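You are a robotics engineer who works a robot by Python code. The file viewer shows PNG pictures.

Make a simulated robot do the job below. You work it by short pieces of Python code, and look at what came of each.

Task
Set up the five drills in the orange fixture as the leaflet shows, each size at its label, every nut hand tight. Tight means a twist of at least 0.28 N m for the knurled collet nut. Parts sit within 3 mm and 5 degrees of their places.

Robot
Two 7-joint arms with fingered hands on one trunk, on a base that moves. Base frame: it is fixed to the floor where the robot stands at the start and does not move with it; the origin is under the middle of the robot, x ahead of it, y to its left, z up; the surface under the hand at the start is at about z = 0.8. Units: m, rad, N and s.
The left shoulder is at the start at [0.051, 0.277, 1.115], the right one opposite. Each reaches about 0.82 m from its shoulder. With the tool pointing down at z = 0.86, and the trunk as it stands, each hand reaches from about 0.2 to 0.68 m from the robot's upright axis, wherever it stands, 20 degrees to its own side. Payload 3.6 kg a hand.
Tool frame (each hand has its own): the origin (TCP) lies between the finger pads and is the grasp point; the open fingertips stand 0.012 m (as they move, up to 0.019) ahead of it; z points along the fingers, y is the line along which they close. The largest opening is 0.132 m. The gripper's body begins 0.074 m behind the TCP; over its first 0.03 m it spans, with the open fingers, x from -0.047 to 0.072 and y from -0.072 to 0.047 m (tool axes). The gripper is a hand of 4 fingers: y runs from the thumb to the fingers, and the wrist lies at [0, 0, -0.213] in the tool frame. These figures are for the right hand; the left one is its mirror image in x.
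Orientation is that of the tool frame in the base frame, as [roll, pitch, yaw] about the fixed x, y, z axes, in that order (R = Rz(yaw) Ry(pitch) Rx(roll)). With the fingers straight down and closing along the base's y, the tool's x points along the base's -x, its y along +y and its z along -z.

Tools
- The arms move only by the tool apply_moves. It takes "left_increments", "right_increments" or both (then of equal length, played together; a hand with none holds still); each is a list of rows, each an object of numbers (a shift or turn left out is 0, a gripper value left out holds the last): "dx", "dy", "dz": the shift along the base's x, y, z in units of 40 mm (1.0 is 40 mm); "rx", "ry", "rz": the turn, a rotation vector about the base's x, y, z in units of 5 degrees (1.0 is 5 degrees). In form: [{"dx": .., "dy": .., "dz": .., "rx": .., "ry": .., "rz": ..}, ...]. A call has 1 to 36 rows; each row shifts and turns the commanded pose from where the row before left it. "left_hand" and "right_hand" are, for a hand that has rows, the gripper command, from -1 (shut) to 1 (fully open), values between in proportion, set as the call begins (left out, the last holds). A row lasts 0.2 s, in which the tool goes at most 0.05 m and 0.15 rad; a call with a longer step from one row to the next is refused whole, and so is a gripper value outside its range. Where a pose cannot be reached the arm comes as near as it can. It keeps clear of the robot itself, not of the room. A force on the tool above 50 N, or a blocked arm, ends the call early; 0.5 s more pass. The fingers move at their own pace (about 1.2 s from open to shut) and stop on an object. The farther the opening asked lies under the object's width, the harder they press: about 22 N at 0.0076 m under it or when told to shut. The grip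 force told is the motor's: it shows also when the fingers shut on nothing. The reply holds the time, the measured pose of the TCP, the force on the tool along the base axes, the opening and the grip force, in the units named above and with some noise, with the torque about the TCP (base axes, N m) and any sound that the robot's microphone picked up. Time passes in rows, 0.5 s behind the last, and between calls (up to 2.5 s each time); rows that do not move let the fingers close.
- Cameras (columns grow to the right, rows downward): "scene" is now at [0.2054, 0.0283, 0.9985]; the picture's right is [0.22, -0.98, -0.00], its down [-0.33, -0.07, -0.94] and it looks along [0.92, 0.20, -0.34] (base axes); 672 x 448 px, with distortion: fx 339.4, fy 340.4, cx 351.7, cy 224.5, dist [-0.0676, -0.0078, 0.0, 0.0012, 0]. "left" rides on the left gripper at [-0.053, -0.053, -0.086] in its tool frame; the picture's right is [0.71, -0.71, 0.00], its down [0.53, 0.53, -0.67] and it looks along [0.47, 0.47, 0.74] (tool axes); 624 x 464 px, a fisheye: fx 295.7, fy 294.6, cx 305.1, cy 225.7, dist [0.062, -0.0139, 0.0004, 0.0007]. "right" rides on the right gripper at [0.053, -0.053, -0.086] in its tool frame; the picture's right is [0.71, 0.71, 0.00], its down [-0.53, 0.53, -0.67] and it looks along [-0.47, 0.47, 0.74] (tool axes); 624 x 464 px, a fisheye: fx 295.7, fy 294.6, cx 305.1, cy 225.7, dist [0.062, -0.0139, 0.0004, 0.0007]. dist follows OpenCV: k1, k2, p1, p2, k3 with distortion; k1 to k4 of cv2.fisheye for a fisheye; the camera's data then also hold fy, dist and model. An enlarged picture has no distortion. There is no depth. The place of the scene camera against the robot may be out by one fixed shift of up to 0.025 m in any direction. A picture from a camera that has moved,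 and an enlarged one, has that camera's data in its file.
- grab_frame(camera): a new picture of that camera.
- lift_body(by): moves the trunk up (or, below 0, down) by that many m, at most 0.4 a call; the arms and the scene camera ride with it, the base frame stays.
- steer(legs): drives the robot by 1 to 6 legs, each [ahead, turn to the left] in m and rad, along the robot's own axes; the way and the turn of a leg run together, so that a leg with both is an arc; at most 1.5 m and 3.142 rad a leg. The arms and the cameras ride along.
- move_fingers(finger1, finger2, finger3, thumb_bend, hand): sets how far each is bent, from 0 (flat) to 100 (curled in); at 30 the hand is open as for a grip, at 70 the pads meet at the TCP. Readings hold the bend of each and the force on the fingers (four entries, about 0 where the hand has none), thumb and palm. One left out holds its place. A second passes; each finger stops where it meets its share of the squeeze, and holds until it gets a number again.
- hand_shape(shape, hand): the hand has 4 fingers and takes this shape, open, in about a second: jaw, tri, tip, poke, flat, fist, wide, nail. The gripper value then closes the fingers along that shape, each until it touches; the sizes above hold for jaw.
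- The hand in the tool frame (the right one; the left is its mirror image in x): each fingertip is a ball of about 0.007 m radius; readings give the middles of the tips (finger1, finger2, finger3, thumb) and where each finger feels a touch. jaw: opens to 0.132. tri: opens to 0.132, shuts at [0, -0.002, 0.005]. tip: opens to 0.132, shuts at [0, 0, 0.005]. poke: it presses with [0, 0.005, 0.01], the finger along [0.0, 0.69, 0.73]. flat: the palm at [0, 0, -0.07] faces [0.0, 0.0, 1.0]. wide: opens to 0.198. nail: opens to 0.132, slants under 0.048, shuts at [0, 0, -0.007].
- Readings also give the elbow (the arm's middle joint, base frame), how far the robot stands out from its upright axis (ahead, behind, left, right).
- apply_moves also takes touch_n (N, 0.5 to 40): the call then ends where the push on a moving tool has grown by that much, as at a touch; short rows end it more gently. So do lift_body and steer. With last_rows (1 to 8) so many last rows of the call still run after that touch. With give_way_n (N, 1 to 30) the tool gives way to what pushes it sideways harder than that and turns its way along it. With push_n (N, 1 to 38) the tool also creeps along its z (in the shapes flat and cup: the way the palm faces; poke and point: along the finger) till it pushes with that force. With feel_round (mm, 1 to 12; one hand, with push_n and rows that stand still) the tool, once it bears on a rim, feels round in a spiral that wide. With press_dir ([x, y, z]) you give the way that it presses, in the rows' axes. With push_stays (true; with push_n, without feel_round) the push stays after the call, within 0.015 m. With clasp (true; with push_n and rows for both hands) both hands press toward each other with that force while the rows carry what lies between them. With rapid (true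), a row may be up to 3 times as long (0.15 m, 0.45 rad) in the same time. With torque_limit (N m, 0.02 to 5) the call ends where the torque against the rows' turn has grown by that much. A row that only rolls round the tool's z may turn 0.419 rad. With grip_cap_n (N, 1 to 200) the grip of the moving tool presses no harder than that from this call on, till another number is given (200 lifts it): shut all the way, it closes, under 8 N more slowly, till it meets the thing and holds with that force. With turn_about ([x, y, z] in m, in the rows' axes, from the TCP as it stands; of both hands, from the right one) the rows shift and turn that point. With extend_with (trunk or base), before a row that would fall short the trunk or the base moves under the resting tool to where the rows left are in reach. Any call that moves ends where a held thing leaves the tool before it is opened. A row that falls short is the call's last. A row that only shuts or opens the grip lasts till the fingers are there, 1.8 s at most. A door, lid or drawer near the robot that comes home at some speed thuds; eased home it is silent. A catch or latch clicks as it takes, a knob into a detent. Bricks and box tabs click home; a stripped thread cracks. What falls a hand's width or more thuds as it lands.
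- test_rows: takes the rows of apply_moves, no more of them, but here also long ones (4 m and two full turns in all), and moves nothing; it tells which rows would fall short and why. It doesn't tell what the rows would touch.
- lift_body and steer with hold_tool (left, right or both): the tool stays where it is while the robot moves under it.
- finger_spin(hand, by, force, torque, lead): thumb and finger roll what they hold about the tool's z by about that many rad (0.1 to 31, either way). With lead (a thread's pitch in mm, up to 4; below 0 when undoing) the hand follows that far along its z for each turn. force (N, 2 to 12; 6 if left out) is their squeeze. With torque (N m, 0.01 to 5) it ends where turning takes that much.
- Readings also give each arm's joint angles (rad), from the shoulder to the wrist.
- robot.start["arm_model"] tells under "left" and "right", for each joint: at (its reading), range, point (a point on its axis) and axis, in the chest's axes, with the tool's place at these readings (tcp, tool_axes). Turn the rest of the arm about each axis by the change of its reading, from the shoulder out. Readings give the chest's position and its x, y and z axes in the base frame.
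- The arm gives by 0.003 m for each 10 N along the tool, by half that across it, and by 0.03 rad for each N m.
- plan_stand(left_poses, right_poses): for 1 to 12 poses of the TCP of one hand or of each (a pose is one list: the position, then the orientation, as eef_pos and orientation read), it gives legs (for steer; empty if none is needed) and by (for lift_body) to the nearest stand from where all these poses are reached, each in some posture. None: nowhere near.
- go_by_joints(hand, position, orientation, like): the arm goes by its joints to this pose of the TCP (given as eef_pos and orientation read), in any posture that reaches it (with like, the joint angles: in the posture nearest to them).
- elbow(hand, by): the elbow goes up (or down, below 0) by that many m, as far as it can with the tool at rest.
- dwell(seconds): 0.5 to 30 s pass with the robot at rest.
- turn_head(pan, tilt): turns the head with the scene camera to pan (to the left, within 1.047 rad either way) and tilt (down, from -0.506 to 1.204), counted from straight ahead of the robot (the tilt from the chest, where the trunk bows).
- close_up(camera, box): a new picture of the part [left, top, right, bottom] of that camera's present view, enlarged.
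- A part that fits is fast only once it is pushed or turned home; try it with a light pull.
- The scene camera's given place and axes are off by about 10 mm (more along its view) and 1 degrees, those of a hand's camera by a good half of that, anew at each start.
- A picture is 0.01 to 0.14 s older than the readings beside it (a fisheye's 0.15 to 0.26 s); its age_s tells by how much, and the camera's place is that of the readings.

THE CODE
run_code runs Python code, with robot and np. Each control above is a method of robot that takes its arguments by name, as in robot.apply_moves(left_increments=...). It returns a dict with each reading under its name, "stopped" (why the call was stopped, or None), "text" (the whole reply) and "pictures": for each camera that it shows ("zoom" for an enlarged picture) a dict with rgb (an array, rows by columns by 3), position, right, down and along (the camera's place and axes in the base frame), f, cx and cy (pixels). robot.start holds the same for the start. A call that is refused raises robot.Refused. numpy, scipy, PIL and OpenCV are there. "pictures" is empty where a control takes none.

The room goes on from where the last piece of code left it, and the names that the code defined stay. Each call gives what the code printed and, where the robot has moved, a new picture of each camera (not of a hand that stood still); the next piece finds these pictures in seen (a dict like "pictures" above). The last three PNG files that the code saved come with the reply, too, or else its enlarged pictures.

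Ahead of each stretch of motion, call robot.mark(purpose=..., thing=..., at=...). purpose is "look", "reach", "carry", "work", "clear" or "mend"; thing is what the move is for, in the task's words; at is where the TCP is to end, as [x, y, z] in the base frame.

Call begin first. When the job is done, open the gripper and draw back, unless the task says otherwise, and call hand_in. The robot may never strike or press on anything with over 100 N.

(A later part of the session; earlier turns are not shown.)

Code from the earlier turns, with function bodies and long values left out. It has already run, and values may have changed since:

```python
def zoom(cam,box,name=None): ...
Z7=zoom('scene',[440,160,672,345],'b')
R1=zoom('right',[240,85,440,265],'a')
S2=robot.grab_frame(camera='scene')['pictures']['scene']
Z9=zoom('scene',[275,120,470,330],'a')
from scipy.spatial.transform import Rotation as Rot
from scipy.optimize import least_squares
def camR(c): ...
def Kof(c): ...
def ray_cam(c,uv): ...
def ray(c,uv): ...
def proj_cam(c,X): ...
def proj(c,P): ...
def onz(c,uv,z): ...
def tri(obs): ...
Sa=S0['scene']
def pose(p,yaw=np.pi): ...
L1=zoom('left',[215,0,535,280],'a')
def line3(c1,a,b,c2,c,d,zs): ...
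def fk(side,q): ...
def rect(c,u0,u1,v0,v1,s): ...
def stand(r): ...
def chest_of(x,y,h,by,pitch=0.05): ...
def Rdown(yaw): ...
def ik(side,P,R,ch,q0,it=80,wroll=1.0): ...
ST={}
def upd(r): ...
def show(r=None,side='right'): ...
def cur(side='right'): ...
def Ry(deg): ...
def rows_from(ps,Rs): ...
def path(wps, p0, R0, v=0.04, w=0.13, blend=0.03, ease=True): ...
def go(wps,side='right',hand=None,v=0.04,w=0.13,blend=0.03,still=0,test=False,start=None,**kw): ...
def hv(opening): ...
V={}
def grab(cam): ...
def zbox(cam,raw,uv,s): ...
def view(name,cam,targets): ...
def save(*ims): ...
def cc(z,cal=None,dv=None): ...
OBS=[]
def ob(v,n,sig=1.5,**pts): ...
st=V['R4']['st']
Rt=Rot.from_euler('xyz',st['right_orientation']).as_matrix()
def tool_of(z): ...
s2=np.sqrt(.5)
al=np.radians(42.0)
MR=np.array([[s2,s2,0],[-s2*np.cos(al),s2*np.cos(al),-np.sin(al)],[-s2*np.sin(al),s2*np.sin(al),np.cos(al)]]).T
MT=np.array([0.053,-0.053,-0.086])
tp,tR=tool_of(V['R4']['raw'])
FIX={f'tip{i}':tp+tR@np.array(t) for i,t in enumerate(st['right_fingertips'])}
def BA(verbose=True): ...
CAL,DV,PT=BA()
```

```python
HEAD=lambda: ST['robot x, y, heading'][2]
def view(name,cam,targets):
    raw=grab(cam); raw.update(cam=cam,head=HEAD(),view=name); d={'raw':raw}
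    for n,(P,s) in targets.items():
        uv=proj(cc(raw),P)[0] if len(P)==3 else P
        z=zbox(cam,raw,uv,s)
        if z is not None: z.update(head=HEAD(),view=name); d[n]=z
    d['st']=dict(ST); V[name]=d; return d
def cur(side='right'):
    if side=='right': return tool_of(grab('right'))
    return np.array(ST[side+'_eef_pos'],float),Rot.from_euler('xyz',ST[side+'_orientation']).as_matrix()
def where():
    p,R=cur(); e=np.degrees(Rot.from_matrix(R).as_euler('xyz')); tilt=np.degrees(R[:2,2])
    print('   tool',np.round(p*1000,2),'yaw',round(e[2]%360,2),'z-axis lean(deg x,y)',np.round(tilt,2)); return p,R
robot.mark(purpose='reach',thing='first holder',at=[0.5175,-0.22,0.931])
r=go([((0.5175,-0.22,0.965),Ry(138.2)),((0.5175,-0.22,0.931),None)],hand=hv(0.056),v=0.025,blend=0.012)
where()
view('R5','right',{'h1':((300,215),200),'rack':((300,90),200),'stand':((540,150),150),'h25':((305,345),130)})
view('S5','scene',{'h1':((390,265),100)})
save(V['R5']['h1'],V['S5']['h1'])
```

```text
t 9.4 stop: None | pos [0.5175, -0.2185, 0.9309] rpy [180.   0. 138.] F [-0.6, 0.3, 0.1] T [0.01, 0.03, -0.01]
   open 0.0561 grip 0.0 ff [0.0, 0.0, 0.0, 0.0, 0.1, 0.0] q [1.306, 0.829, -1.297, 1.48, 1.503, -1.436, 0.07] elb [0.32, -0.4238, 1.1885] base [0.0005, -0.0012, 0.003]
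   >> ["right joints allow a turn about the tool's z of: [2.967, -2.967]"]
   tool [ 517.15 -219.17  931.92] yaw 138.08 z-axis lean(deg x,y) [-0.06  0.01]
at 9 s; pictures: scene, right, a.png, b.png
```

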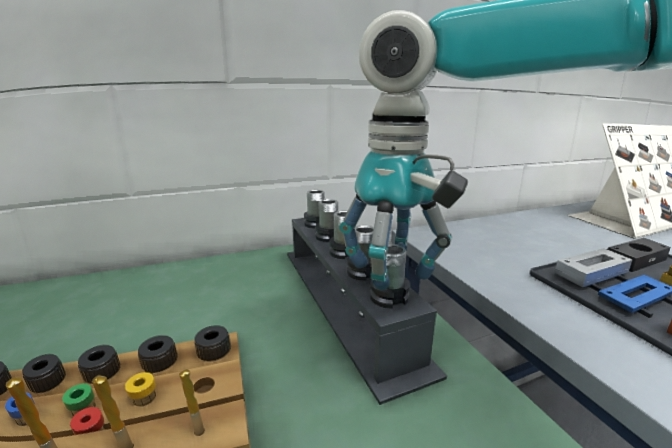

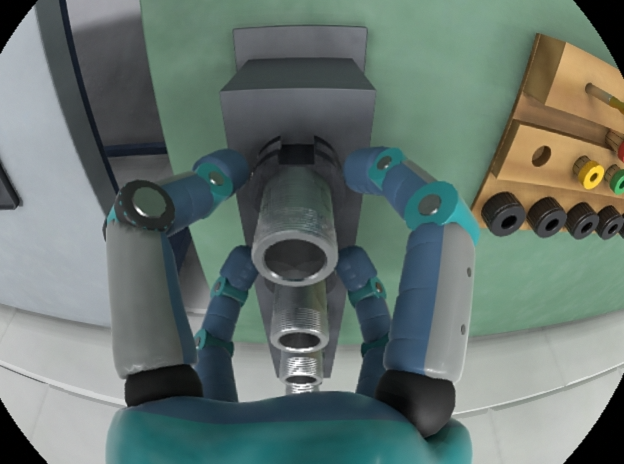

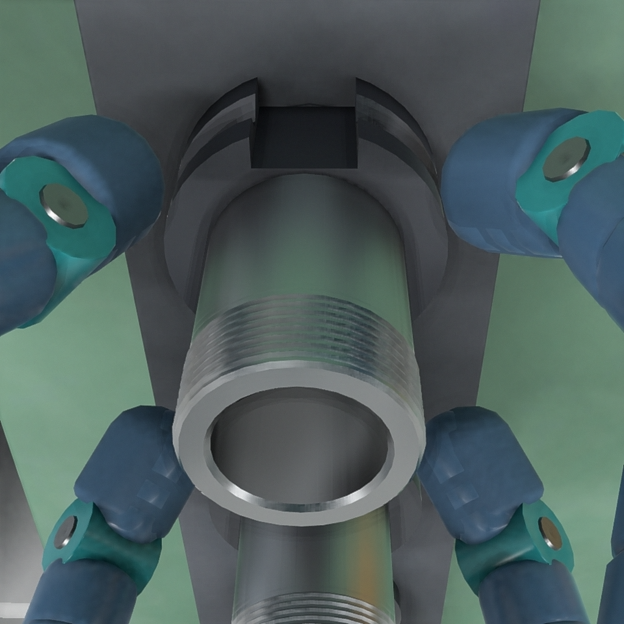

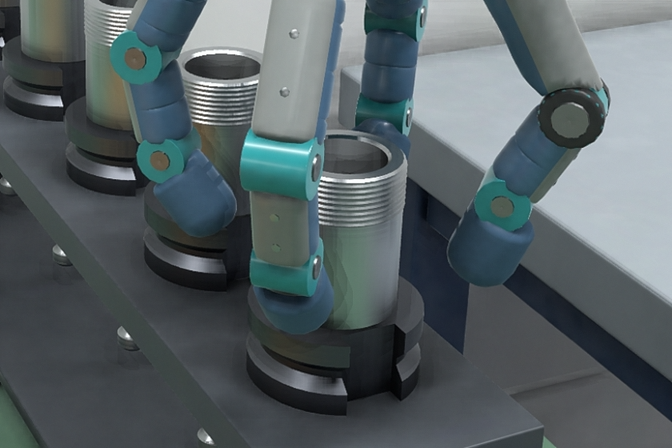

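```python
def onaxis(c,uv,xy):
    d=ray(c,uv)[0]; t=((np.array(xy)-c['position'][:2])@d[:2])/(d[:2]@d[:2]); P=c['position']+t*d
    return P[2],np.cross(np.r_[d[:2],0]/np.linalg.norm(d[:2]),np.r_[P[:2]-xy,0])[2]
h=PT['h1'][:2]
print('stud bottom',onaxis(cc(Z9),(319,279),h),'taper end',onaxis(cc(Z9),(318,247),h))
for nm,o in dict(d8=[(Sa,(447,243)),(S2,(157,252)),(R1,(285,252)),(V['S3']['stand'],(539,150))],d10=[(Sa,(365,224)),(S2,(55,251)),(R1,(367,339)),(V['S3']['stand'],(296,178))],
    d12=[(Sa,(289,205)),(Z7,(477,154)),(R1,(440,418))],d14=[(Sa,(219,192)),(Z7,(269,88)),(R1,(504,486))],d16=[(Sa,(155,177)),(Z7,(114,38)),(L1,(163,235))]).items():
    print(nm,tri([(cc(c),uv) for c,uv in o]))
c=cc(V['R5']['h1'])
e=onz(c,[(172,440),(426,440),(299,526),(300,363),(211,445),(388,445)],0.9464);print(e, np.linalg.norm(e[0]-e[1]),np.linalg.norm(e[4]-e[5]))
e=onz(c,[(258,78),(357,78),(251,168),(358,168)],0.905);print(e)
save(V['R5']['rack'],V['R5']['stand'])
```

```text
stud bottom (np.float64(0.8405518884420624), np.float64(0.030773742872714494)) taper end (np.float64(0.858983885173364), np.float64(0.03171817276298778))
d8 (array([ 0.4449, -0.0033,  0.9062]), [0.5, 0.3, 0.7, 0.9])
d10 (array([0.4444, 0.0564, 0.916 ]), [0.5, 0.8, 0.7, 0.8])
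d12 (array([0.4436, 0.1158, 0.9265]), [0.5, 0.7, 0.3])
d14 (array([0.4434, 0.1745, 0.9336]), [0.7, 1.1, 0.5])
d16 (array([0.4428, 0.2345, 0.9426]), [1.5, 0.3, 1.7])
[[ 0.5193 -0.2359  0.9464]
 [ 0.5174 -0.2032  0.9464]
 [ 0.5367 -0.219   0.9464]
 [ 0.5047 -0.2198  0.9464]
 [ 0.52   -0.2309  0.9464]
 [ 0.5186 -0.2079  0.9464]] 0.03277661294347414 0.022973799118661726
[[ 0.4886 -0.2274  0.905 ]
 [ 0.4879 -0.2135  0.905 ]
 [ 0.5031 -0.2285  0.905 ]
 [ 0.5022 -0.2122  0.905 ]]
at 9 s; pictures: a.png, b.png
```

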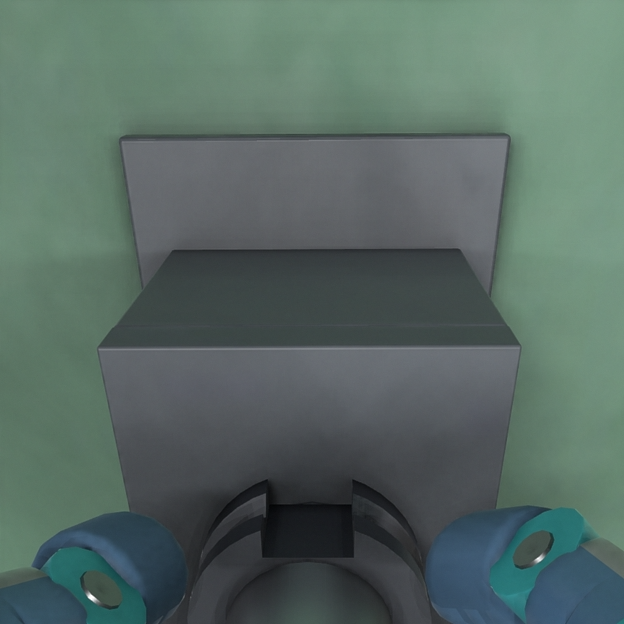

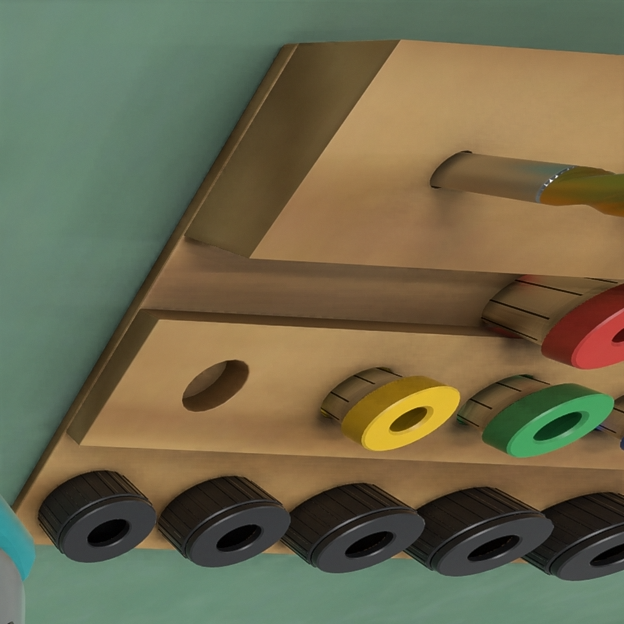

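```python
print('stud bottom',onaxis(cc(Z9),(319,279),PT['h2'][:2]))
ob('R5','rack',rtl=(521,346),rtr=(98,349),rbl=(510,136),rbr=(120,138))
ob('R5','stand',sig=2,ehole=(216,386),yellow=(411,420),green=(558,426),n5=(108,534),n4=(238,539),n3=(369,543),n2=(494,548))
ob('R5','h1',sig=3,h1=(299,452))
CAL,DV,PT=BA()
print()
robot.mark(purpose='reach',thing='first holder',at=[0.5175,-0.22,0.931])
r=upd(robot.apply_moves(right_increments=[{'dx':0.0}],right_hand=-1)); show(r); print(ST['right_fingertips']); where()
```

```text
stud bottom (np.float64(0.8125906826799285), np.float64(-9.527065607211902e-05))
rms 0.6259156251386934
right [ 3.7313 -4.4889 -6.4899 -1.7747 -3.0973 -2.5446]
left [-1.3013 -2.1648 -2.0247  5.1955 -2.6607 -1.2319]
scene [-6.3855 -0.6898 -1.8008 -7.7957 13.9778 -5.0355]
shift [ 10.4585 -15.4782   2.8117]
sd right [0.6956 0.9961 1.159  2.5683 3.3664 3.0981]
  out ('R4', 'stand', 'white') [-0.698  -3.6936]
  out ('S0', 'raw', 'n1') [-2.9758 -0.3586]
  out ('S4', 'hand', 'tip3') [-7.0214  2.737 ]
  out ('R4', 'tips', 'tip0') [-0.1219 15.0331]
T1 [0.2984 0.4842 0.886 ]; T2 [0.3005 0.3949 0.8871]; T3 [0.3038 0.3061 0.8879]; T4 [0.3059 0.2162 0.8872]; T5 [0.3078 0.1272 0.8874]; blue [0.5179 0.1743 0.8416]; ehole [ 0.5185 -0.004   0.8196]; fbc [0.3551 0.0622 0.8034]; green [0.5184 0.1152 0.841 ]; h1 [ 0.5168 -0.2196  0.9472]; h2 [ 0.5839 -0.2155  0.9469]; h3 [ 0.6515 -0.2117  0.947 ]; h4 [ 0.7185 -0.2082  0.9468]; h5 [ 0.7868 -0.2045  0.946 ]; n1 [0.5859 0.2446 0.8315]; n2 [0.5868 0.1791 0.8316]; n3 [0.5875 0.1163 0.8309]; n4 [0.5876 0.0507 0.8312]; n5 [ 0.5886 -0.0135  0.8307]; rbl [ 0.4475 -0.1785  0.8061]; rbr [ 0.4526 -0.2675  0.8057]; red [0.4827 0.0976 0.8413]; rfl [ 0.828  -0.1662  0.885 ]; rtl [ 0.47   -0.1861  0.8861]; rtr [ 0.4744 -0.2575  0.8851]; white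 [0.5176 0.2344 0.8409]; yellow [0.5187 0.0556 0.8413]; 
t 11.1 stop: None | pos [0.5169, -0.2183, 0.9296] rpy [180.   -0.1 138. ] F [-0.7, -0.4, 0.1] T [-0.02, 0.03, -0.03]
   open 0.0266 grip 22.4 ff [16.7, 16.2, 15.7, 0.0, 17.8, 0.1] q [1.306, 0.829, -1.299, 1.48, 1.503, -1.436, 0.07] elb [0.32, -0.4238, 1.1885] base [0.0005, -0.0012, 0.003]
   >> ["right joints allow a turn about the tool's z of: [2.967, -2.967]"]
[[0.0182, -0.0002, 0.0056], [0.0003, 0.019, 0.0056], [-0.0192, 0.0002, 0.0046], [-0.0003, -0.019, 0.0047]]
   tool [ 516.93 -220.21  931.81] yaw 138.02 z-axis lean(deg x,y) [-0.15  0.02]
at 11 s; pictures: scene, right
```

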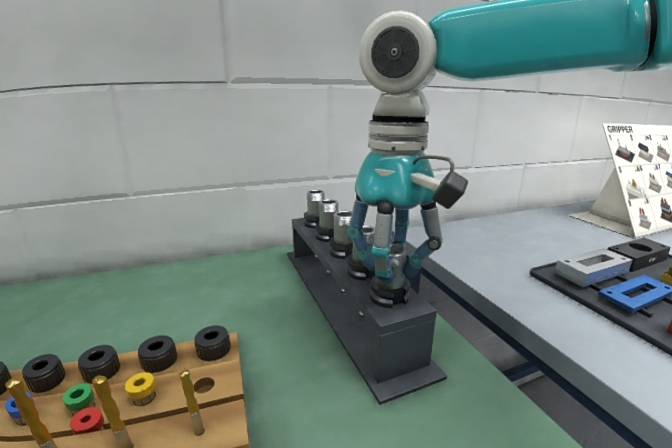

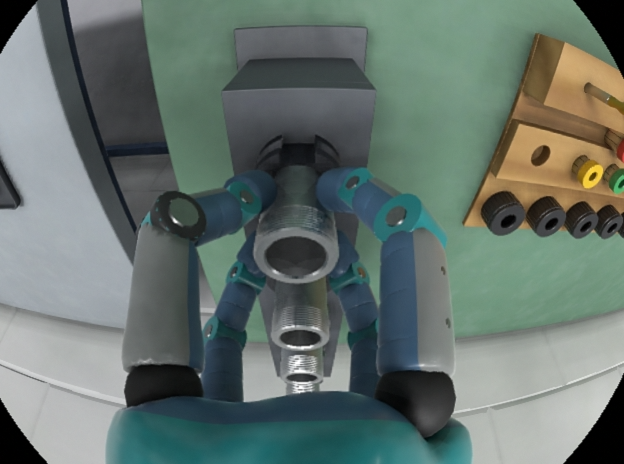

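```python
view('R6','right',{'h1':((300,215),200)})
def rz(deg,p): return Rot.from_euler('z',deg,degrees=True).apply(p)
p,R=cur()
tgt=rz(-40,[0.312,0.129,1.045]); print(tgt)
wp=[((p[0],p[1],1.04),None),(tgt,Ry(226.4-40))]
t=go(wp,test=True,blend=0.015)
```

```text
[ 0.3219 -0.1017  1.045 ]
10 rows: every row is in reach
right fingertips at the last pose, as now bent (base frame): [[0.303, -0.102, 1.039], [0.32, -0.081, 1.039], [0.341, -0.098, 1.04], [0.324, -0.119, 1.039]]
at 11 s; pictures: scene, 121_zoom.png
```

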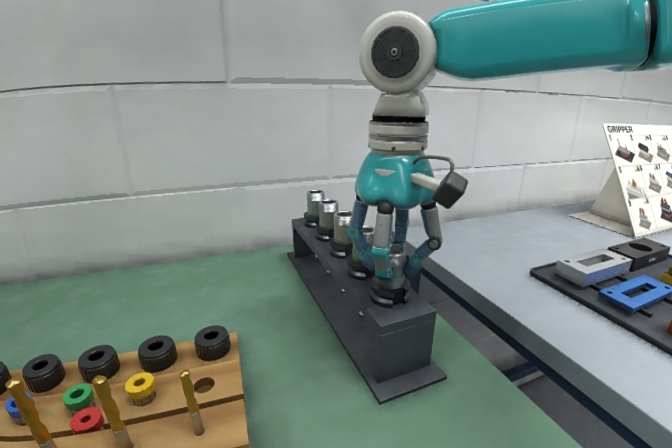

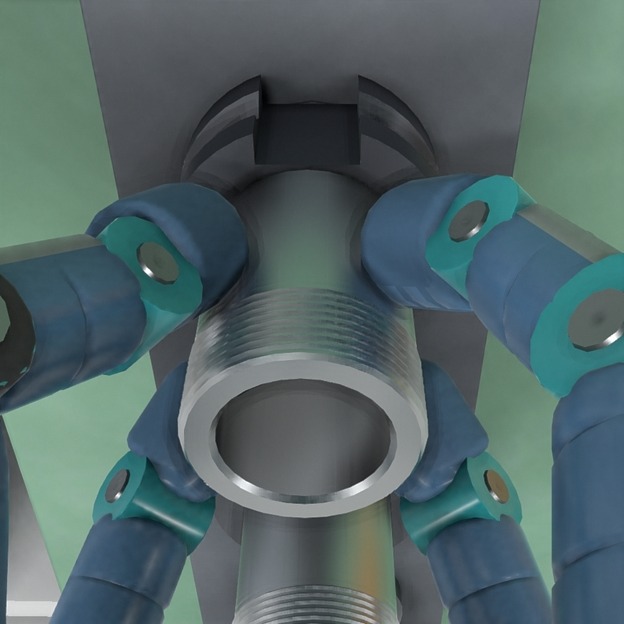

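```python
robot.mark(purpose='carry',thing='first holder to T5',at=[0.308,0.127,0.933])
p,R=cur()
r=go([((p[0],p[1],1.05),None),(tgt,Ry(226.4-40))],blend=0.015,v=0.032)
where()
if r['stopped'] is None and ST['right_opening']>0.02:
    view('R7','right',{'h1':((300,215),200)})
    r=upd(robot.steer(legs=[[0.0,np.radians(40)]])); show(r); where()
    r=upd(robot.turn_head(pan=-0.2,tilt=0.8)); show(r)
```

```text
t 13.9 stop: None | pos [0.3202, -0.0998, 1.0447] rpy [-179.9    0.1 -173.4] F [-0.1, -0.2, -5.4] T [0.0, 0.01, 0.01]
   open 0.0266 grip 21.9 ff [18.6, 19.0, 18.4, 0.0, 19.6, 0.0] q [1.532, 0.764, -1.175, 2.176, 1.696, -1.609, 0.042] elb [0.333, -0.3889, 1.2465] base [0.0005, -0.0012, 0.003]
   >> ["right joints allow a turn about the tool's z of: [2.967, -2.967]"]
   tool [ 320.84 -100.12 1046.49] yaw 186.64 z-axis lean(deg x,y) [ 0.15 -0.13]
t 16.8 stop: None | pos [0.3302, 0.104, 1.0443] rpy [-180.    -0.1 -134. ] F [0.4, -0.1, -6.3] T [0.01, -0.02, -0.03]
   open 0.0266 grip 21.8 ff [18.4, 19.0, 18.4, 0.0, 19.7, 0.0] q [1.531, 0.761, -1.175, 2.171, 1.698, -1.607, 0.042] elb [0.5244, -0.1112, 1.2481] base [0.0179, -0.0245, 0.692]
   tool [ 330.49  103.85 1044.83] yaw 226.03 z-axis lean(deg x,y) [-0.04 -0.13]
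t 18.1 stop: None | pos [0.3294, 0.104, 1.0432] rpy [-180.    -0.1 -134. ] F [-0.7, 0.3, -7.0] T [-0.03, 0.02, -0.01]
   open 0.0266 grip 22.5 ff [18.5, 18.8, 18.4, 0.0, 19.6, 0.1] q [1.529, 0.761, -1.176, 2.171, 1.696, -1.607, 0.042] elb [0.5244, -0.1081, 1.2447] base [0.0179, -0.0245, 0.691]
at 18 s; pictures: scene, right, left, 131_zoom.png
```

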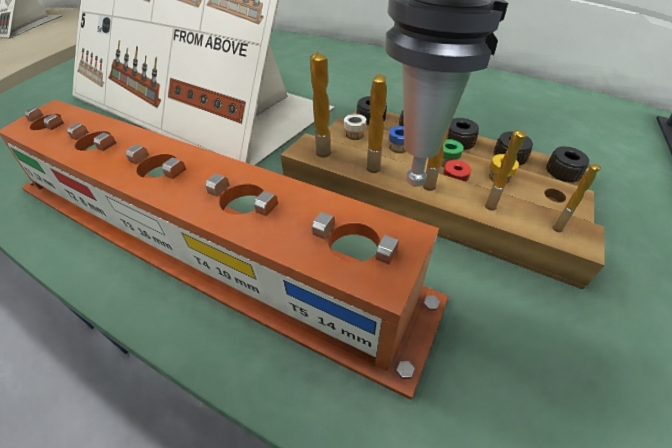

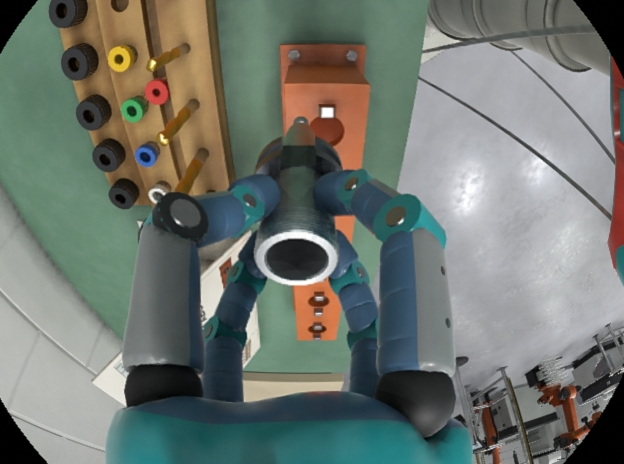

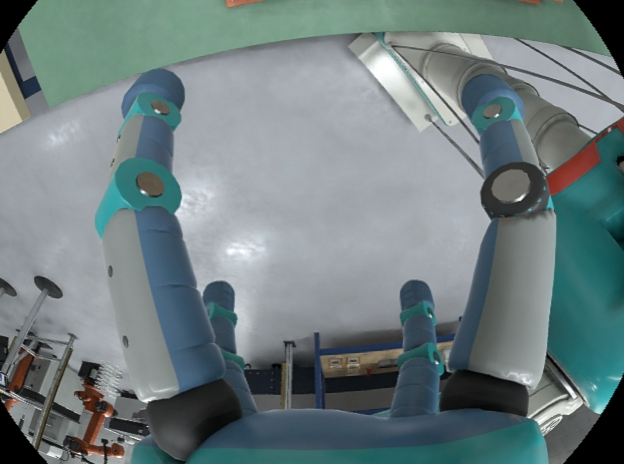

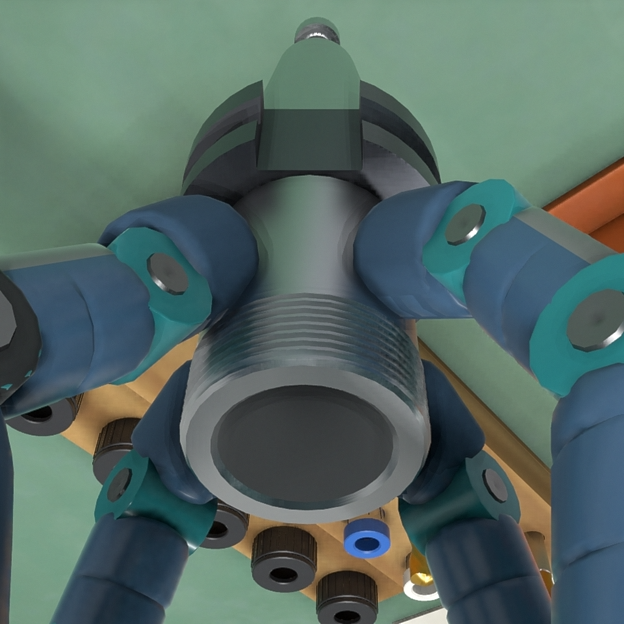

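```python
view('S8','scene',{'T5':((365,235),130),'hold':((430,100),200),'T4':(PT['T4'],75),'T3':(PT['T3'],75),'T12':((70,128),75),'end':((400,330),150),'standL':((380,125),130),'standR':((520,175),130)})
view('R8','right',{'T5':((322,100),130),'h1':((300,215),200),'T12':((317,315),104),'stand':((135,100),170),'col':((140,105),104)})
save(V['S8']['T5'],V['R8']['T5'],V['R8']['stand'])
```

```text
at 18 s; pictures: a.png, b.png, c.png
```

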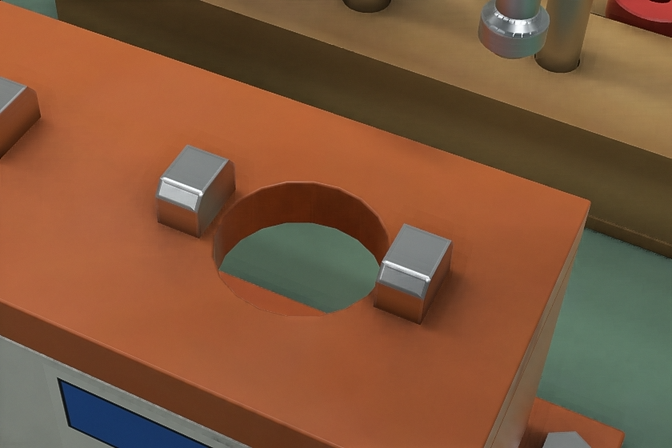

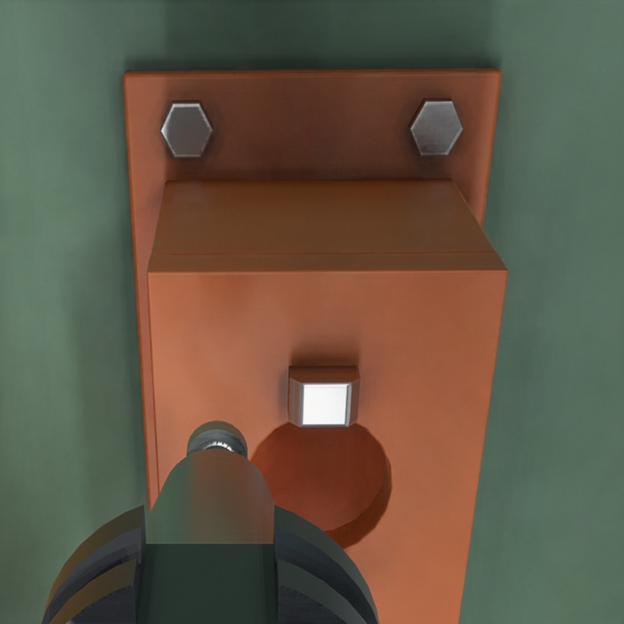

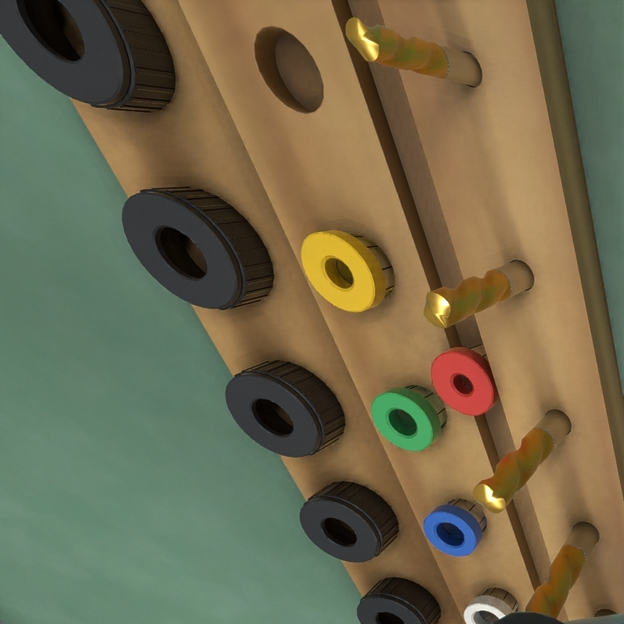

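```python
save(V['S8']['standL'],V['S8']['standR'],V['S8']['hold'])
```

```text
at 18 s; pictures: a.png, b.png, c.png
```

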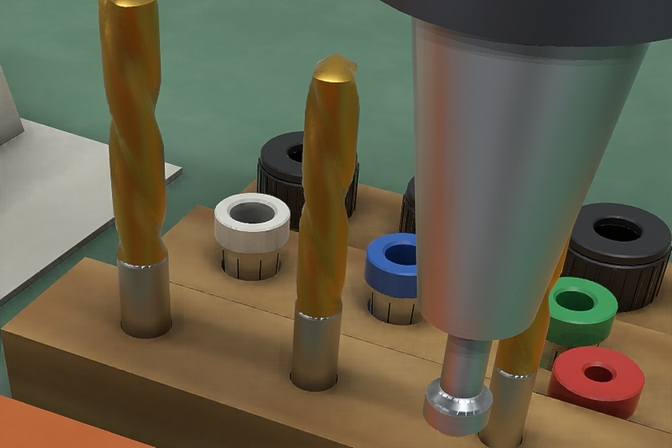

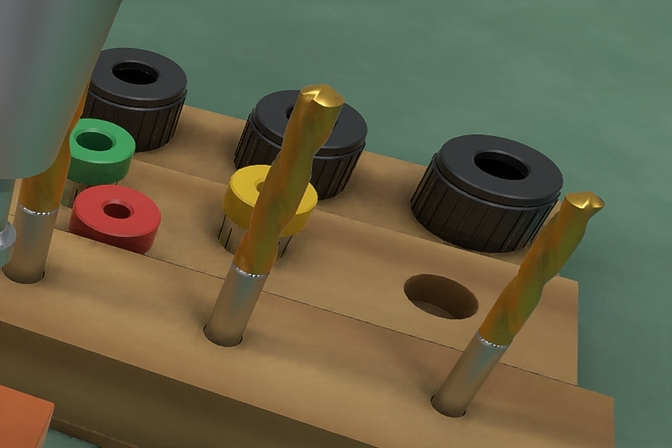

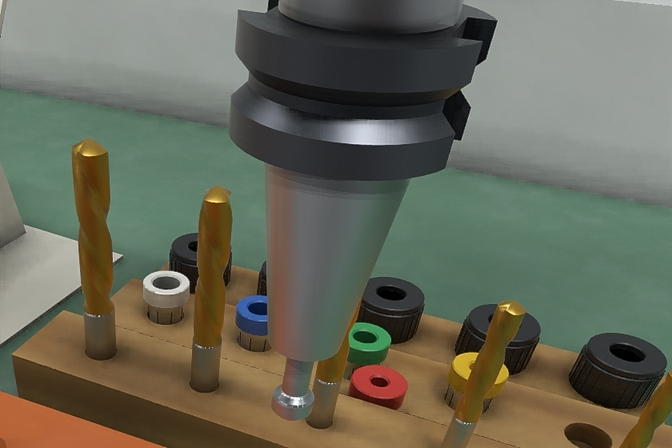

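```python
ob('R8','T5',ftA=(148,273),ftB=(508,270),fbc=(125,73),fbd=(501,70),b1=(187,129),b2=(436,127),k5r=(325,404)); ob('R8','T5',sig=2.5,T5=(320,486))
ob('S8','T5',ftA=(590,202),k5r=(418,251),k5l=(197,169),T5=(302,247))
ob('S8','raw',sig=1,b1=(432,302),b2=(405,369),ftB=(389,317),fbd=(417,394),T4=(241,198),T3=(154,165),T2=(91,140),T1=(45,122))
ob('S1','z6',k5r=(492,236),k5l=(290,139),ftA=(646,248))
ob('R8','stand',yellow=(339,271),green=(403,421),red=(463,384),blue=(452,532),n4=(181,251),n3=(272,415),n2=(339,530),ehole=(290,70))
ob('S8','standL',white=(253,211),green=(580,299),red=(599,372),n3=(617,228))
ob('S8','standR',green=(97,141),red=(117,209),n3=(135,72),n5=(502,164),ehole=(441,296))
ob('R8','raw',sig=1,T2=(319,301),T1=(318,330))
ob('R0','r1',b1=(511,133)); ob('L0','l1',ftA=(493,130),ftB=(529,240),k5r=(479,222),b1=(441,123))
ob('R8','T5',sig=3,stud8=(217,449)); ob('S8','T5',sig=3,stud8=(515,28)); ob('S8','standL',sig=3,stud8=(458,408))
CAL,DV,PT=BA()
p,R=where(); print('stud in tool',R.T@(PT['stud8']-p)*1000,'world offset',(PT['stud8']-p)*1000)
```

```text
rms 0.8306615763641181
right [ 4.1275 -4.0033 -7.5734 -3.4326 -2.1557 -3.28  ]
left [-3.1491  0.5366 -2.4646  2.0239 -6.4777 -1.7155]
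scene [-6.1859 16.9277  6.6179 -6.9508  9.861  -3.8931]
shift [  6.3164 -15.0785  22.0721]
sd right [0.5691 0.8632 0.7788 1.8462 1.975  1.7862]
  out ('R4', 'stand', 'white') [-1.1558 -3.2727]
  out ('R0', 'r1', 'n1') [2.7487 2.0334]
  out ('R0', 'r1', 'white') [0.1832 2.7758]
  out ('S0', 'raw', 'n1') [-2.9685 -0.1302]
  out ('S4', 'hand', 'tip3') [-7.6044  1.3544]
  out ('R5', 'h1', 'h1') [-1.7472 -5.4847]
  out ('S8', 'raw', 'ftB') [9.7516 0.2458]
  out ('S8', 'standL', 'green') [-2.893   0.4365]
T1 [0.2972 0.4919 0.8853]; T2 [0.2991 0.4016 0.8861]; T3 [0.3018 0.3119 0.8867]; T4 [0.3043 0.2206 0.8862]; T5 [0.3068 0.1304 0.8857]; b1 [0.3388 0.0751 0.8091]; b2 [0.2786 0.0739 0.8083]; blue [0.518  0.178  0.8399]; ehole [ 0.519  -0.002   0.8182]; fbc [0.3539 0.0653 0.801 ]; fbd [0.2655 0.0616 0.8116]; ftA [0.3439 0.0868 0.8857]; ftB [0.2722 0.0856 0.8839]; green [0.5185 0.1179 0.84  ]; h1 [ 0.5171 -0.2193  0.9467]; h2 [ 0.5851 -0.2151  0.9465]; h3 [ 0.6535 -0.2111  0.9467]; h4 [ 0.7214 -0.2075  0.9465]; h5 [ 0.7907 -0.2037  0.9457]; k5l [0.3075 0.1532 0.895 ]; k5r [0.308  0.1084 0.8958]; n1 [0.5868 0.2493 0.83  ]; n2 [0.5878 0.1831 0.8301]; n3 [0.5893 0.1202 0.8296]; n4 [0.5886 0.0533 0.8301]; n5 [ 0.5894 -0.0115  0.8298]; rbl [ 0.4476 -0.1779  0.8047]; rbr [ 0.4527 -0.2675  0.8042]; red [0.4828 0.1006 0.8398]; rfl [ 0.8326 -0.1649  0.8839]; rtl [ 0.4701 -0.1856  0.8853]; rtr [ 0.4747 -0.2575  0.8841]; stud8 [0.3296 0.104  0.9313]; white [0.5181 0.2387 0.8396]; yellow [0.5189 0.0579 0.8401];    tool [ 330.08  103.43 1044.11] yaw 225.98 z-axis lean(deg x,y) [-0.03 -0.07]
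stud in tool [ -0.1849   0.7858 112.8206] world offset [  -0.4859    0.5355 -112.8212]
at 18 s; pictures: none, as the robot has not moved
```

```python
OBS[:]=[o for o in OBS if not(o[0]=='S8' and o[1]=='raw' and o[2] in('ftB','fbd'))]
OBS[:]=[o for o in OBS if o[2]!='fbd']
EPOCH=1
for k,d in V.items():
    for n,z in d.items():
        if n!='st': z['ep']=1 if k in('S8','R8') else 0
CAL['ep']={0:np.zeros(3),1:np.zeros(3)}
def epT(e,cal=None):
    a=(cal or CAL)['ep'][e]; return Rot.from_euler('z',a[2]).as_matrix(),np.array([a[0],a[1],0])
def cc(z,cal=None,dv=None,local=False):
    cal=cal or CAL; c=dict(z); R=camR(z); m=cal[z['cam']]
    p=z['position']+R@m[:3]; R=R@Rot.from_rotvec(m[3:]).as_matrix()
    if z['cam']=='scene': p=p+Rot.from_euler('z',z['head']*SHROT).apply(cal['shift'])
    if dv is not None: p=p+dv[:3]; R=Rot.from_rotvec(dv[3:]).as_matrix()@R
    if not local:
        Re,te=epT(z['ep'],cal); p=Re@p+te; R=Re@R
    c['position']=p; c['right'],c['down'],c['along']=R.T; return c
def BA(verbose=True,epsig=(.01,.01,.01),pts=True):
    cnt={}
    for o in OBS: cnt.setdefault(o[2],set()).add(o[0])
    O=[o for o in OBS if o[2] in FIX or len(cnt[o[2]])>1]
    names=sorted({o[2] for o in O if o[2] not in FIX}); views=sorted({o[0] for o in O}); ne=max(CAL['ep'])
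    P0=[tri([(cc(V[v][m]),uv) for v,m,k,uv,s in O if k==n])[0] for n in names]
    x0=np.r_[CAL['right'],CAL['left'],CAL['scene'],CAL['shift'],np.ravel([CAL['ep'][e] for e in range(1,ne+1)]),np.zeros(6*len(views)),np.ravel(P0)]
    pri=np.r_[[.004]*3,[.007]*3,[.004]*3,[.007]*3,[.008]*3,[.012]*3,[.012]*3,np.tile(epsig,ne),np.tile([.0003]*3+[.0007]*3,len(views))]
    grp={}; o0=21+3*ne
    for i,o in enumerate(O): grp.setdefault((o[0],o[1]),[]).append(i)
    def unp(x):
        cal={'right':x[:6],'left':x[6:12],'scene':x[12:18],'shift':x[18:21],'ep':{0:np.zeros(3),**{e:x[18+3*e:21+3*e] for e in range(1,ne+1)}}}
        dv={v:x[o0+6*i:o0+6+6*i] for i,v in enumerate(views)}
        P=dict(zip(names,x[len(pri):].reshape(-1,3))); P.update(FIX); return cal,dv,P
    UV=np.array([o[3] for o in O]);SG=np.array([o[4] for o in O])[:,None]
    def f(x):
        cal,dv,P=unp(x); res=np.zeros((len(O),2))
        for (v,n),ii in grp.items(): res[ii]=proj(cc(V[v][n],cal,dv[v]),[P[O[i][2]] for i in ii])
        return np.r_[((res-UV)/SG).ravel(),x[:len(pri)]/pri]
    s=least_squares(f,x0,loss='soft_l1',x_scale=0.001,max_nfev=12)
    cal,dv,P=unp(s.x); res=s.fun[:2*len(O)].reshape(-1,2); sd=np.sqrt(np.diag(np.linalg.inv(s.jac.T@s.jac)))
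    if verbose:
        print('rms',res.std(),'cost',s.cost)
        for k in cal: print(k,cal[k]*1000 if k!='ep' else {e:v*1000 for e,v in cal[k].items()})
        print('sd right',sd[:6]*1000,'sd ep',sd[21:o0]*1000)
        for o,rr in zip(O,res):
            if np.abs(rr).max()>2: print('  out',o[:3],rr*o[4])
        if pts:
            for n in names: print(n,P[n],end='; ')
    return cal,dv,P
for SHROT in (0,1):
    for es in ((1e-5,)*3,(.01,)*3):
        print('---',SHROT,es); out=BA(epsig=es,pts=False)
```

```text
--- 0 (1e-05, 1e-05, 1e-05)
rms 0.9993238963449561 cost 125.11752378600866
right [ 4.6218 -4.8297 -7.1662 -3.3621 -2.6148 -4.6307]
left [-3.0436  0.4899 -2.5448  1.751  -6.1821 -2.013 ]
scene [-7.4937 10.89    3.4531 -5.3308 11.9724 -6.3347]
shift [  7.2486 -15.2162  14.4158]
ep {0: array([0., 0., 0.]), 1: array([0.0003, 0.0003, 0.0001])}
sd right [0.6026 0.8772 0.7827 1.8154 2.0364 1.8875] sd ep [0.01 0.01 0.01]
  out ('R0', 'r1', 'white') [-0.0013  3.609 ]
  out ('S0', 'raw', 'n5') [ 2.1016 -1.0365]
  out ('S0', 'raw', 'n1') [-2.9279 -0.2645]
  out ('R4', 'tips', 'tip0') [-5.4274 17.1093]
  out ('R8', 'T5', 'ftA') [ 0.6118 -4.3593]
  out ('S8', 'T5', 'ftA') [ 3.2535 -4.2056]
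  out ('S8', 'T5', 'k5l') [-1.1734 10.1837]
  out ('S8', 'raw', 'b2') [-2.8283  2.8032]
  out ('S8', 'raw', 'T4') [2.0816 0.1556]
  out ('S8', 'raw', 'T3') [ 2.3389 -0.3801]
  out ('S1', 'z6', 'k5r') [-0.1491  5.3478]
  out ('S1', 'z6', 'k5l') [11.018  -3.6287]
  out ('S1', 'z6', 'ftA') [5.017  1.4989]
--- 0 (0.01, 0.01, 0.01)
rms 0.864738039014314 cost 108.51684349908382
right [ 4.9421 -5.2174 -7.3137 -3.7773 -2.7303 -3.323 ]
left [-3.2038  0.4477 -2.2908  1.5756 -6.3326 -2.0449]
scene [-7.2341 12.233   4.2555 -6.1416 11.3894 -5.1106]
shift [  6.906  -15.0417  16.1557]
ep {0: array([0., 0., 0.]), 1: array([1.9135, 1.5538, 0.5388])}
sd right [0.7613 0.9142 1.0668 2.2034 2.7472 2.5661] sd ep [2.4288 1.902  1.8045]
  out ('R0', 'r1', 'white') [0.0493 3.1706]
  out ('S0', 'raw', 'n1') [-2.8448 -0.2519]
  out ('S4', 'hand', 'tip3') [-6.0421  0.7848]
  out ('R4', 'tips', 'tip0') [-6.9834 19.3858]
  out ('S8', 'T5', 'ftA') [-0.6198 -3.7018]
  out ('S8', 'T5', 'k5l') [-1.1455  3.8397]
  out ('S8', 'raw', 'T3') [ 2.1071 -0.4009]
  out ('S1', 'z6', 'k5r') [-0.5459  4.6926]
  out ('S1', 'z6', 'k5l') [ 9.6279 -7.0133]
  out ('R8', 'raw', 'T2') [1.1656 2.0439]
--- 1 (1e-05, 1e-05, 1e-05)
rms 0.6500609406242919 cost 78.78729989835574
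right [ 4.1495 -4.0809 -7.5588 -3.5768 -2.3198 -3.2817]
left [-3.467   0.4796 -2.702   1.3053 -5.5639 -1.6837]
scene [-6.4388 17.4927  6.9356 -7.2884  9.9197 -4.088 ]
shift [  6.1936 -15.3139  22.8353]
ep {0: array([0., 0., 0.]), 1: array([ 0.    , -0.0002, -0.    ])}
sd right [0.5694 0.8625 0.7809 1.8584 1.9857 1.7838] sd ep [0.01 0.01 0.01]
  out ('R4', 'stand', 'white') [-1.1108 -3.2503]
  out ('S0', 'raw', 'n1') [-2.9748 -0.1446]
  out ('S4', 'hand', 'tip3') [-7.6528  1.4347]
--- 1 (0.01, 0.01, 0.01)
rms 0.6449883082370681 cost 76.02474872523177
right [ 3.8875 -3.6872 -6.762  -3.2422 -2.5392 -3.8468]
left [-3.1687 -0.2171 -3.019   1.7776 -5.1828 -2.4654]
scene [-6.732  18.7856  6.9802 -6.8659  9.7976 -4.3271]
shift [  7.3691 -16.1328  23.6652]
ep {0: array([0., 0., 0.]), 1: array([ 0.3742, -2.5241,  1.1171])}
sd right [0.6948 0.8723 1.0937 2.2008 2.7349 2.5932] sd ep [1.4749 1.4648 1.771 ]
  out ('R4', 'stand', 'white') [-0.9918 -3.1953]
  out ('S0', 'raw', 'n1') [-2.9463 -0.1294]
  out ('S4', 'hand', 'tip3') [-7.097   1.6369]
at 18 s; pictures: none, as the robot has not moved
```

```python
SHROT=1
CAL,DV,PT=BA(verbose=False,epsig=(1e-5,)*3)
c=cc(V['R8']['T5']); print('T5 by hand cam',onz(c,(320,486),PT['T5'][2]),PT['T5'],(PT['k5l']+PT['k5r'])/2)
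e=onz(c,[(148,273),(508,270)],0.8855); print('end edge dir',np.degrees(np.arctan2(*(e[0]-e[1])[1::-1])),'row dir',np.degrees(np.arctan2(*(PT['T1']-PT['T5'])[1::-1])))
# slot direction of the held holder (flange top at about 0.041 below the holder's top)
p,R=cur(); c=cc(V['R8']['h1']); save(V['R8']['h1'])
robot.mark(purpose='carry',thing='first holder to T5',at=[0.3072,0.1302,0.933])
r=go([((0.3074,0.1301,1.025),Ry(226.5)),((0.3074,0.1301,0.965),None)],v=0.025,blend=0.01)
where()
view('R9','right',{'key':((300,130),120),'h1':((300,215),200)})
view('S9','scene',{'T5':((365,205),150)})
save(V['R9']['key'],V['S9']['T5'])
```

```text
T5 by hand cam [0.3069 0.1299 0.8856] [0.3068 0.1304 0.8856] [0.3077 0.1308 0.8953]
end edge dir 1.5206226923692845 row dir 91.560029031648
t 19.6 stop: None | pos [0.3054, 0.1305, 0.9642] rpy [-179.9   -0.2 -133.4] F [0.4, 0.2, -5.0] T [-0.02, 0.03, 0.0]
   open 0.0266 grip 21.9 ff [19.1, 19.0, 18.8, 0.1, 19.7, 0.0] q [1.435, 0.599, -1.323, 2.091, 1.489, -1.524, 0.077] elb [0.5088, -0.0722, 1.1948] base [0.0179, -0.0245, 0.692]
   >> ["right joints allow a turn about the tool's z of: [2.967, -2.967]"]
   tool [306.67 129.66 963.7 ] yaw 226.47 z-axis lean(deg x,y) [-0.21 -0.31]
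at 20 s; pictures: scene, right, a.png, b.png
```

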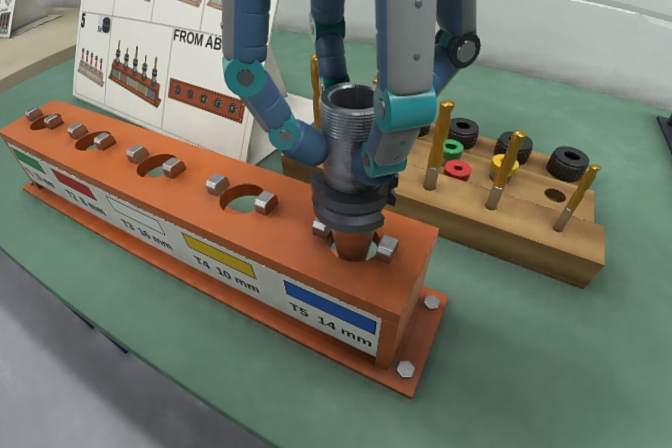

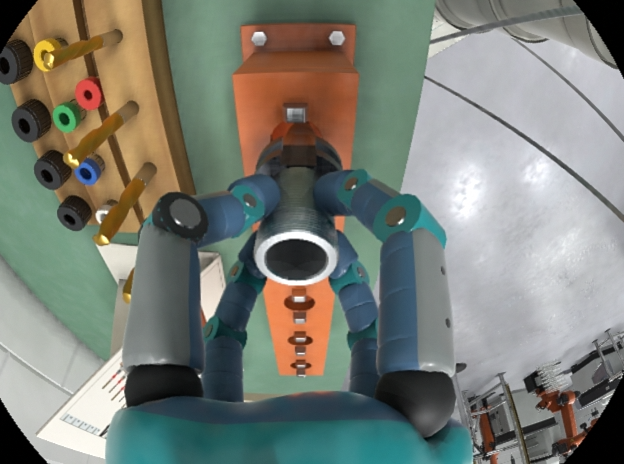

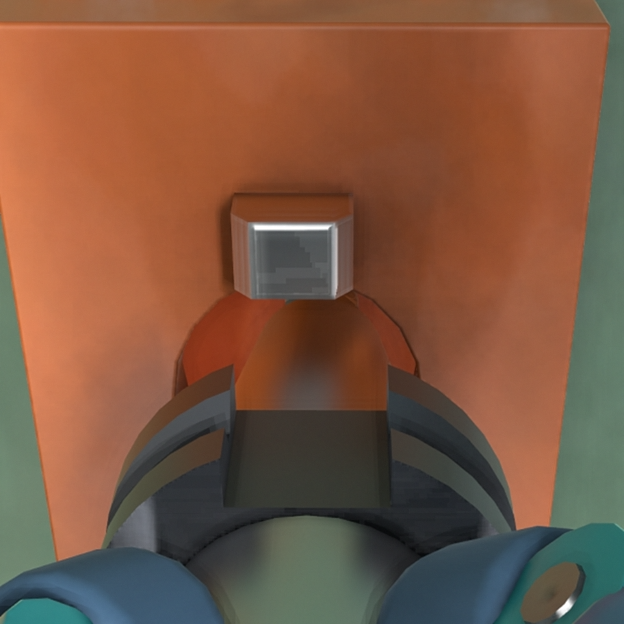

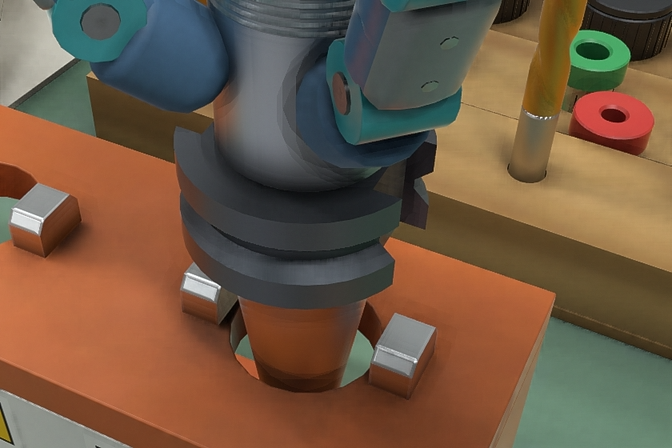

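```python
c=cc(V['R9']['key'])
print('key base',onz(c,[(233,194),(354,194)],0.8856)); print('key top',onz(c,[(250,224),(337,224),(250,298),(337,298)],0.8955))
zf=0.9637-(0.9318-0.885)
print('slot outer',onz(c,[(235,364),(389,366)],zf)); print('slot inner',onz(c,[(236,410),(388,410)],zf)); print('slot top inner',onz(c,[(224,506),(392,507)],zf+0.020))
print('hole',onz(c,[(175,385),(418,380)],0.8856))
print('flange',onz(c,[(105,545),(516,535)],zf+0.02))
```

```text
Traceback (most recent call last):
  File "code32", line 2, in <module>
    c=cc(V['R9']['key'])
  File "code30", line 17, in cc
    Re,te=epT(z['ep'],cal); p=Re@p+te; R=Re@R
              ~^^^^^^
KeyError: 'ep'
at 20 s; pictures: none, as the robot has not moved
```

```python
def epT(e,cal=None): return np.eye(3),np.zeros(3)
def cc(z,cal=None,dv=None):
    cal=cal or CAL; c=dict(z); R=camR(z); m=cal[z['cam']]
    p=z['position']+R@m[:3]; R=R@Rot.from_rotvec(m[3:]).as_matrix()
    if z['cam']=='scene': p=p+Rot.from_euler('z',z['head']).apply(cal['shift'])
    if dv is not None: p=p+dv[:3]; R=Rot.from_rotvec(dv[3:]).as_matrix()@R
    c['position']=p; c['right'],c['down'],c['along']=R.T; return c
c=cc(V['R9']['key'])
print('key base',onz(c,[(233,194),(354,194)],0.8856)); print('key top',onz(c,[(250,224),(337,224),(250,298),(337,298)],0.8955))
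zf=0.9637-(0.9318-0.885)
print('slot outer',onz(c,[(235,364),(389,366)],zf)); print('slot inner',onz(c,[(236,410),(388,410)],zf)); print('slot top inner',onz(c,[(224,506),(392,507)],zf+0.020))
print('hole',onz(c,[(175,385),(418,380)],0.8856))
print('flange',onz(c,[(105,545),(516,535)],zf+0.02))
```

```text
key base [[0.3161 0.1025 0.8856]
 [0.3017 0.1021 0.8856]]
key top [[0.3136 0.1024 0.8955]
 [0.3037 0.1022 0.8955]
 [0.3137 0.111  0.8955]
 [0.3035 0.1107 0.8955]]
slot outer [[0.3142 0.1094 0.9169]
 [0.298  0.1092 0.9169]]
slot inner [[0.3142 0.1146 0.9169]
 [0.2978 0.1141 0.9169]]
slot top inner [[0.3143 0.1147 0.9369]
 [0.298  0.1144 0.9369]]
hole [[0.3243 0.1268 0.8856]
 [0.2925 0.1253 0.8856]]
flange [[0.3262 0.1194 0.9369]
 [0.2856 0.1172 0.9369]]
at 20 s; pictures: none, as the robot has not moved
```

```python
p,R=cur()
t=p+[0.0024,-0.0012,0]
r=go([((t[0],t[1],0.952),Ry(226.5)),((t[0],t[1],0.929),None)],v=0.005,blend=0.003,touch_n=7)
where()
view('R10','right',{'key':((300,140),120),'h1':((300,215),200)})
view('S10','scene',{'T5':((365,215),130)})
save(V['R10']['key'],V['S10']['T5'])
```

```text
t 21.9 stop: None | pos [0.3091, 0.1304, 0.9297] rpy [-179.9    0.2 -133.4] F [-1.8, 1.8, -3.9] T [0.04, 0.06, -0.02]
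   open 0.0266 grip 22.5 ff [19.1, 20.0, 19.0, 0.0, 19.2, 0.1] q [1.379, 0.586, -1.381, 2.079, 1.395, -1.487, 0.07] elb [0.5106, -0.0759, 1.1769] base [0.0179, -0.0245, 0.692]
   >> ["right joints allow a turn about the tool's z of: [2.967, -2.967]"]
   tool [309.29 129.17 932.73] yaw 226.56 z-axis lean(deg x,y) [0.16 0.03]
at 22 s; pictures: scene, right, a.png, b.png
```

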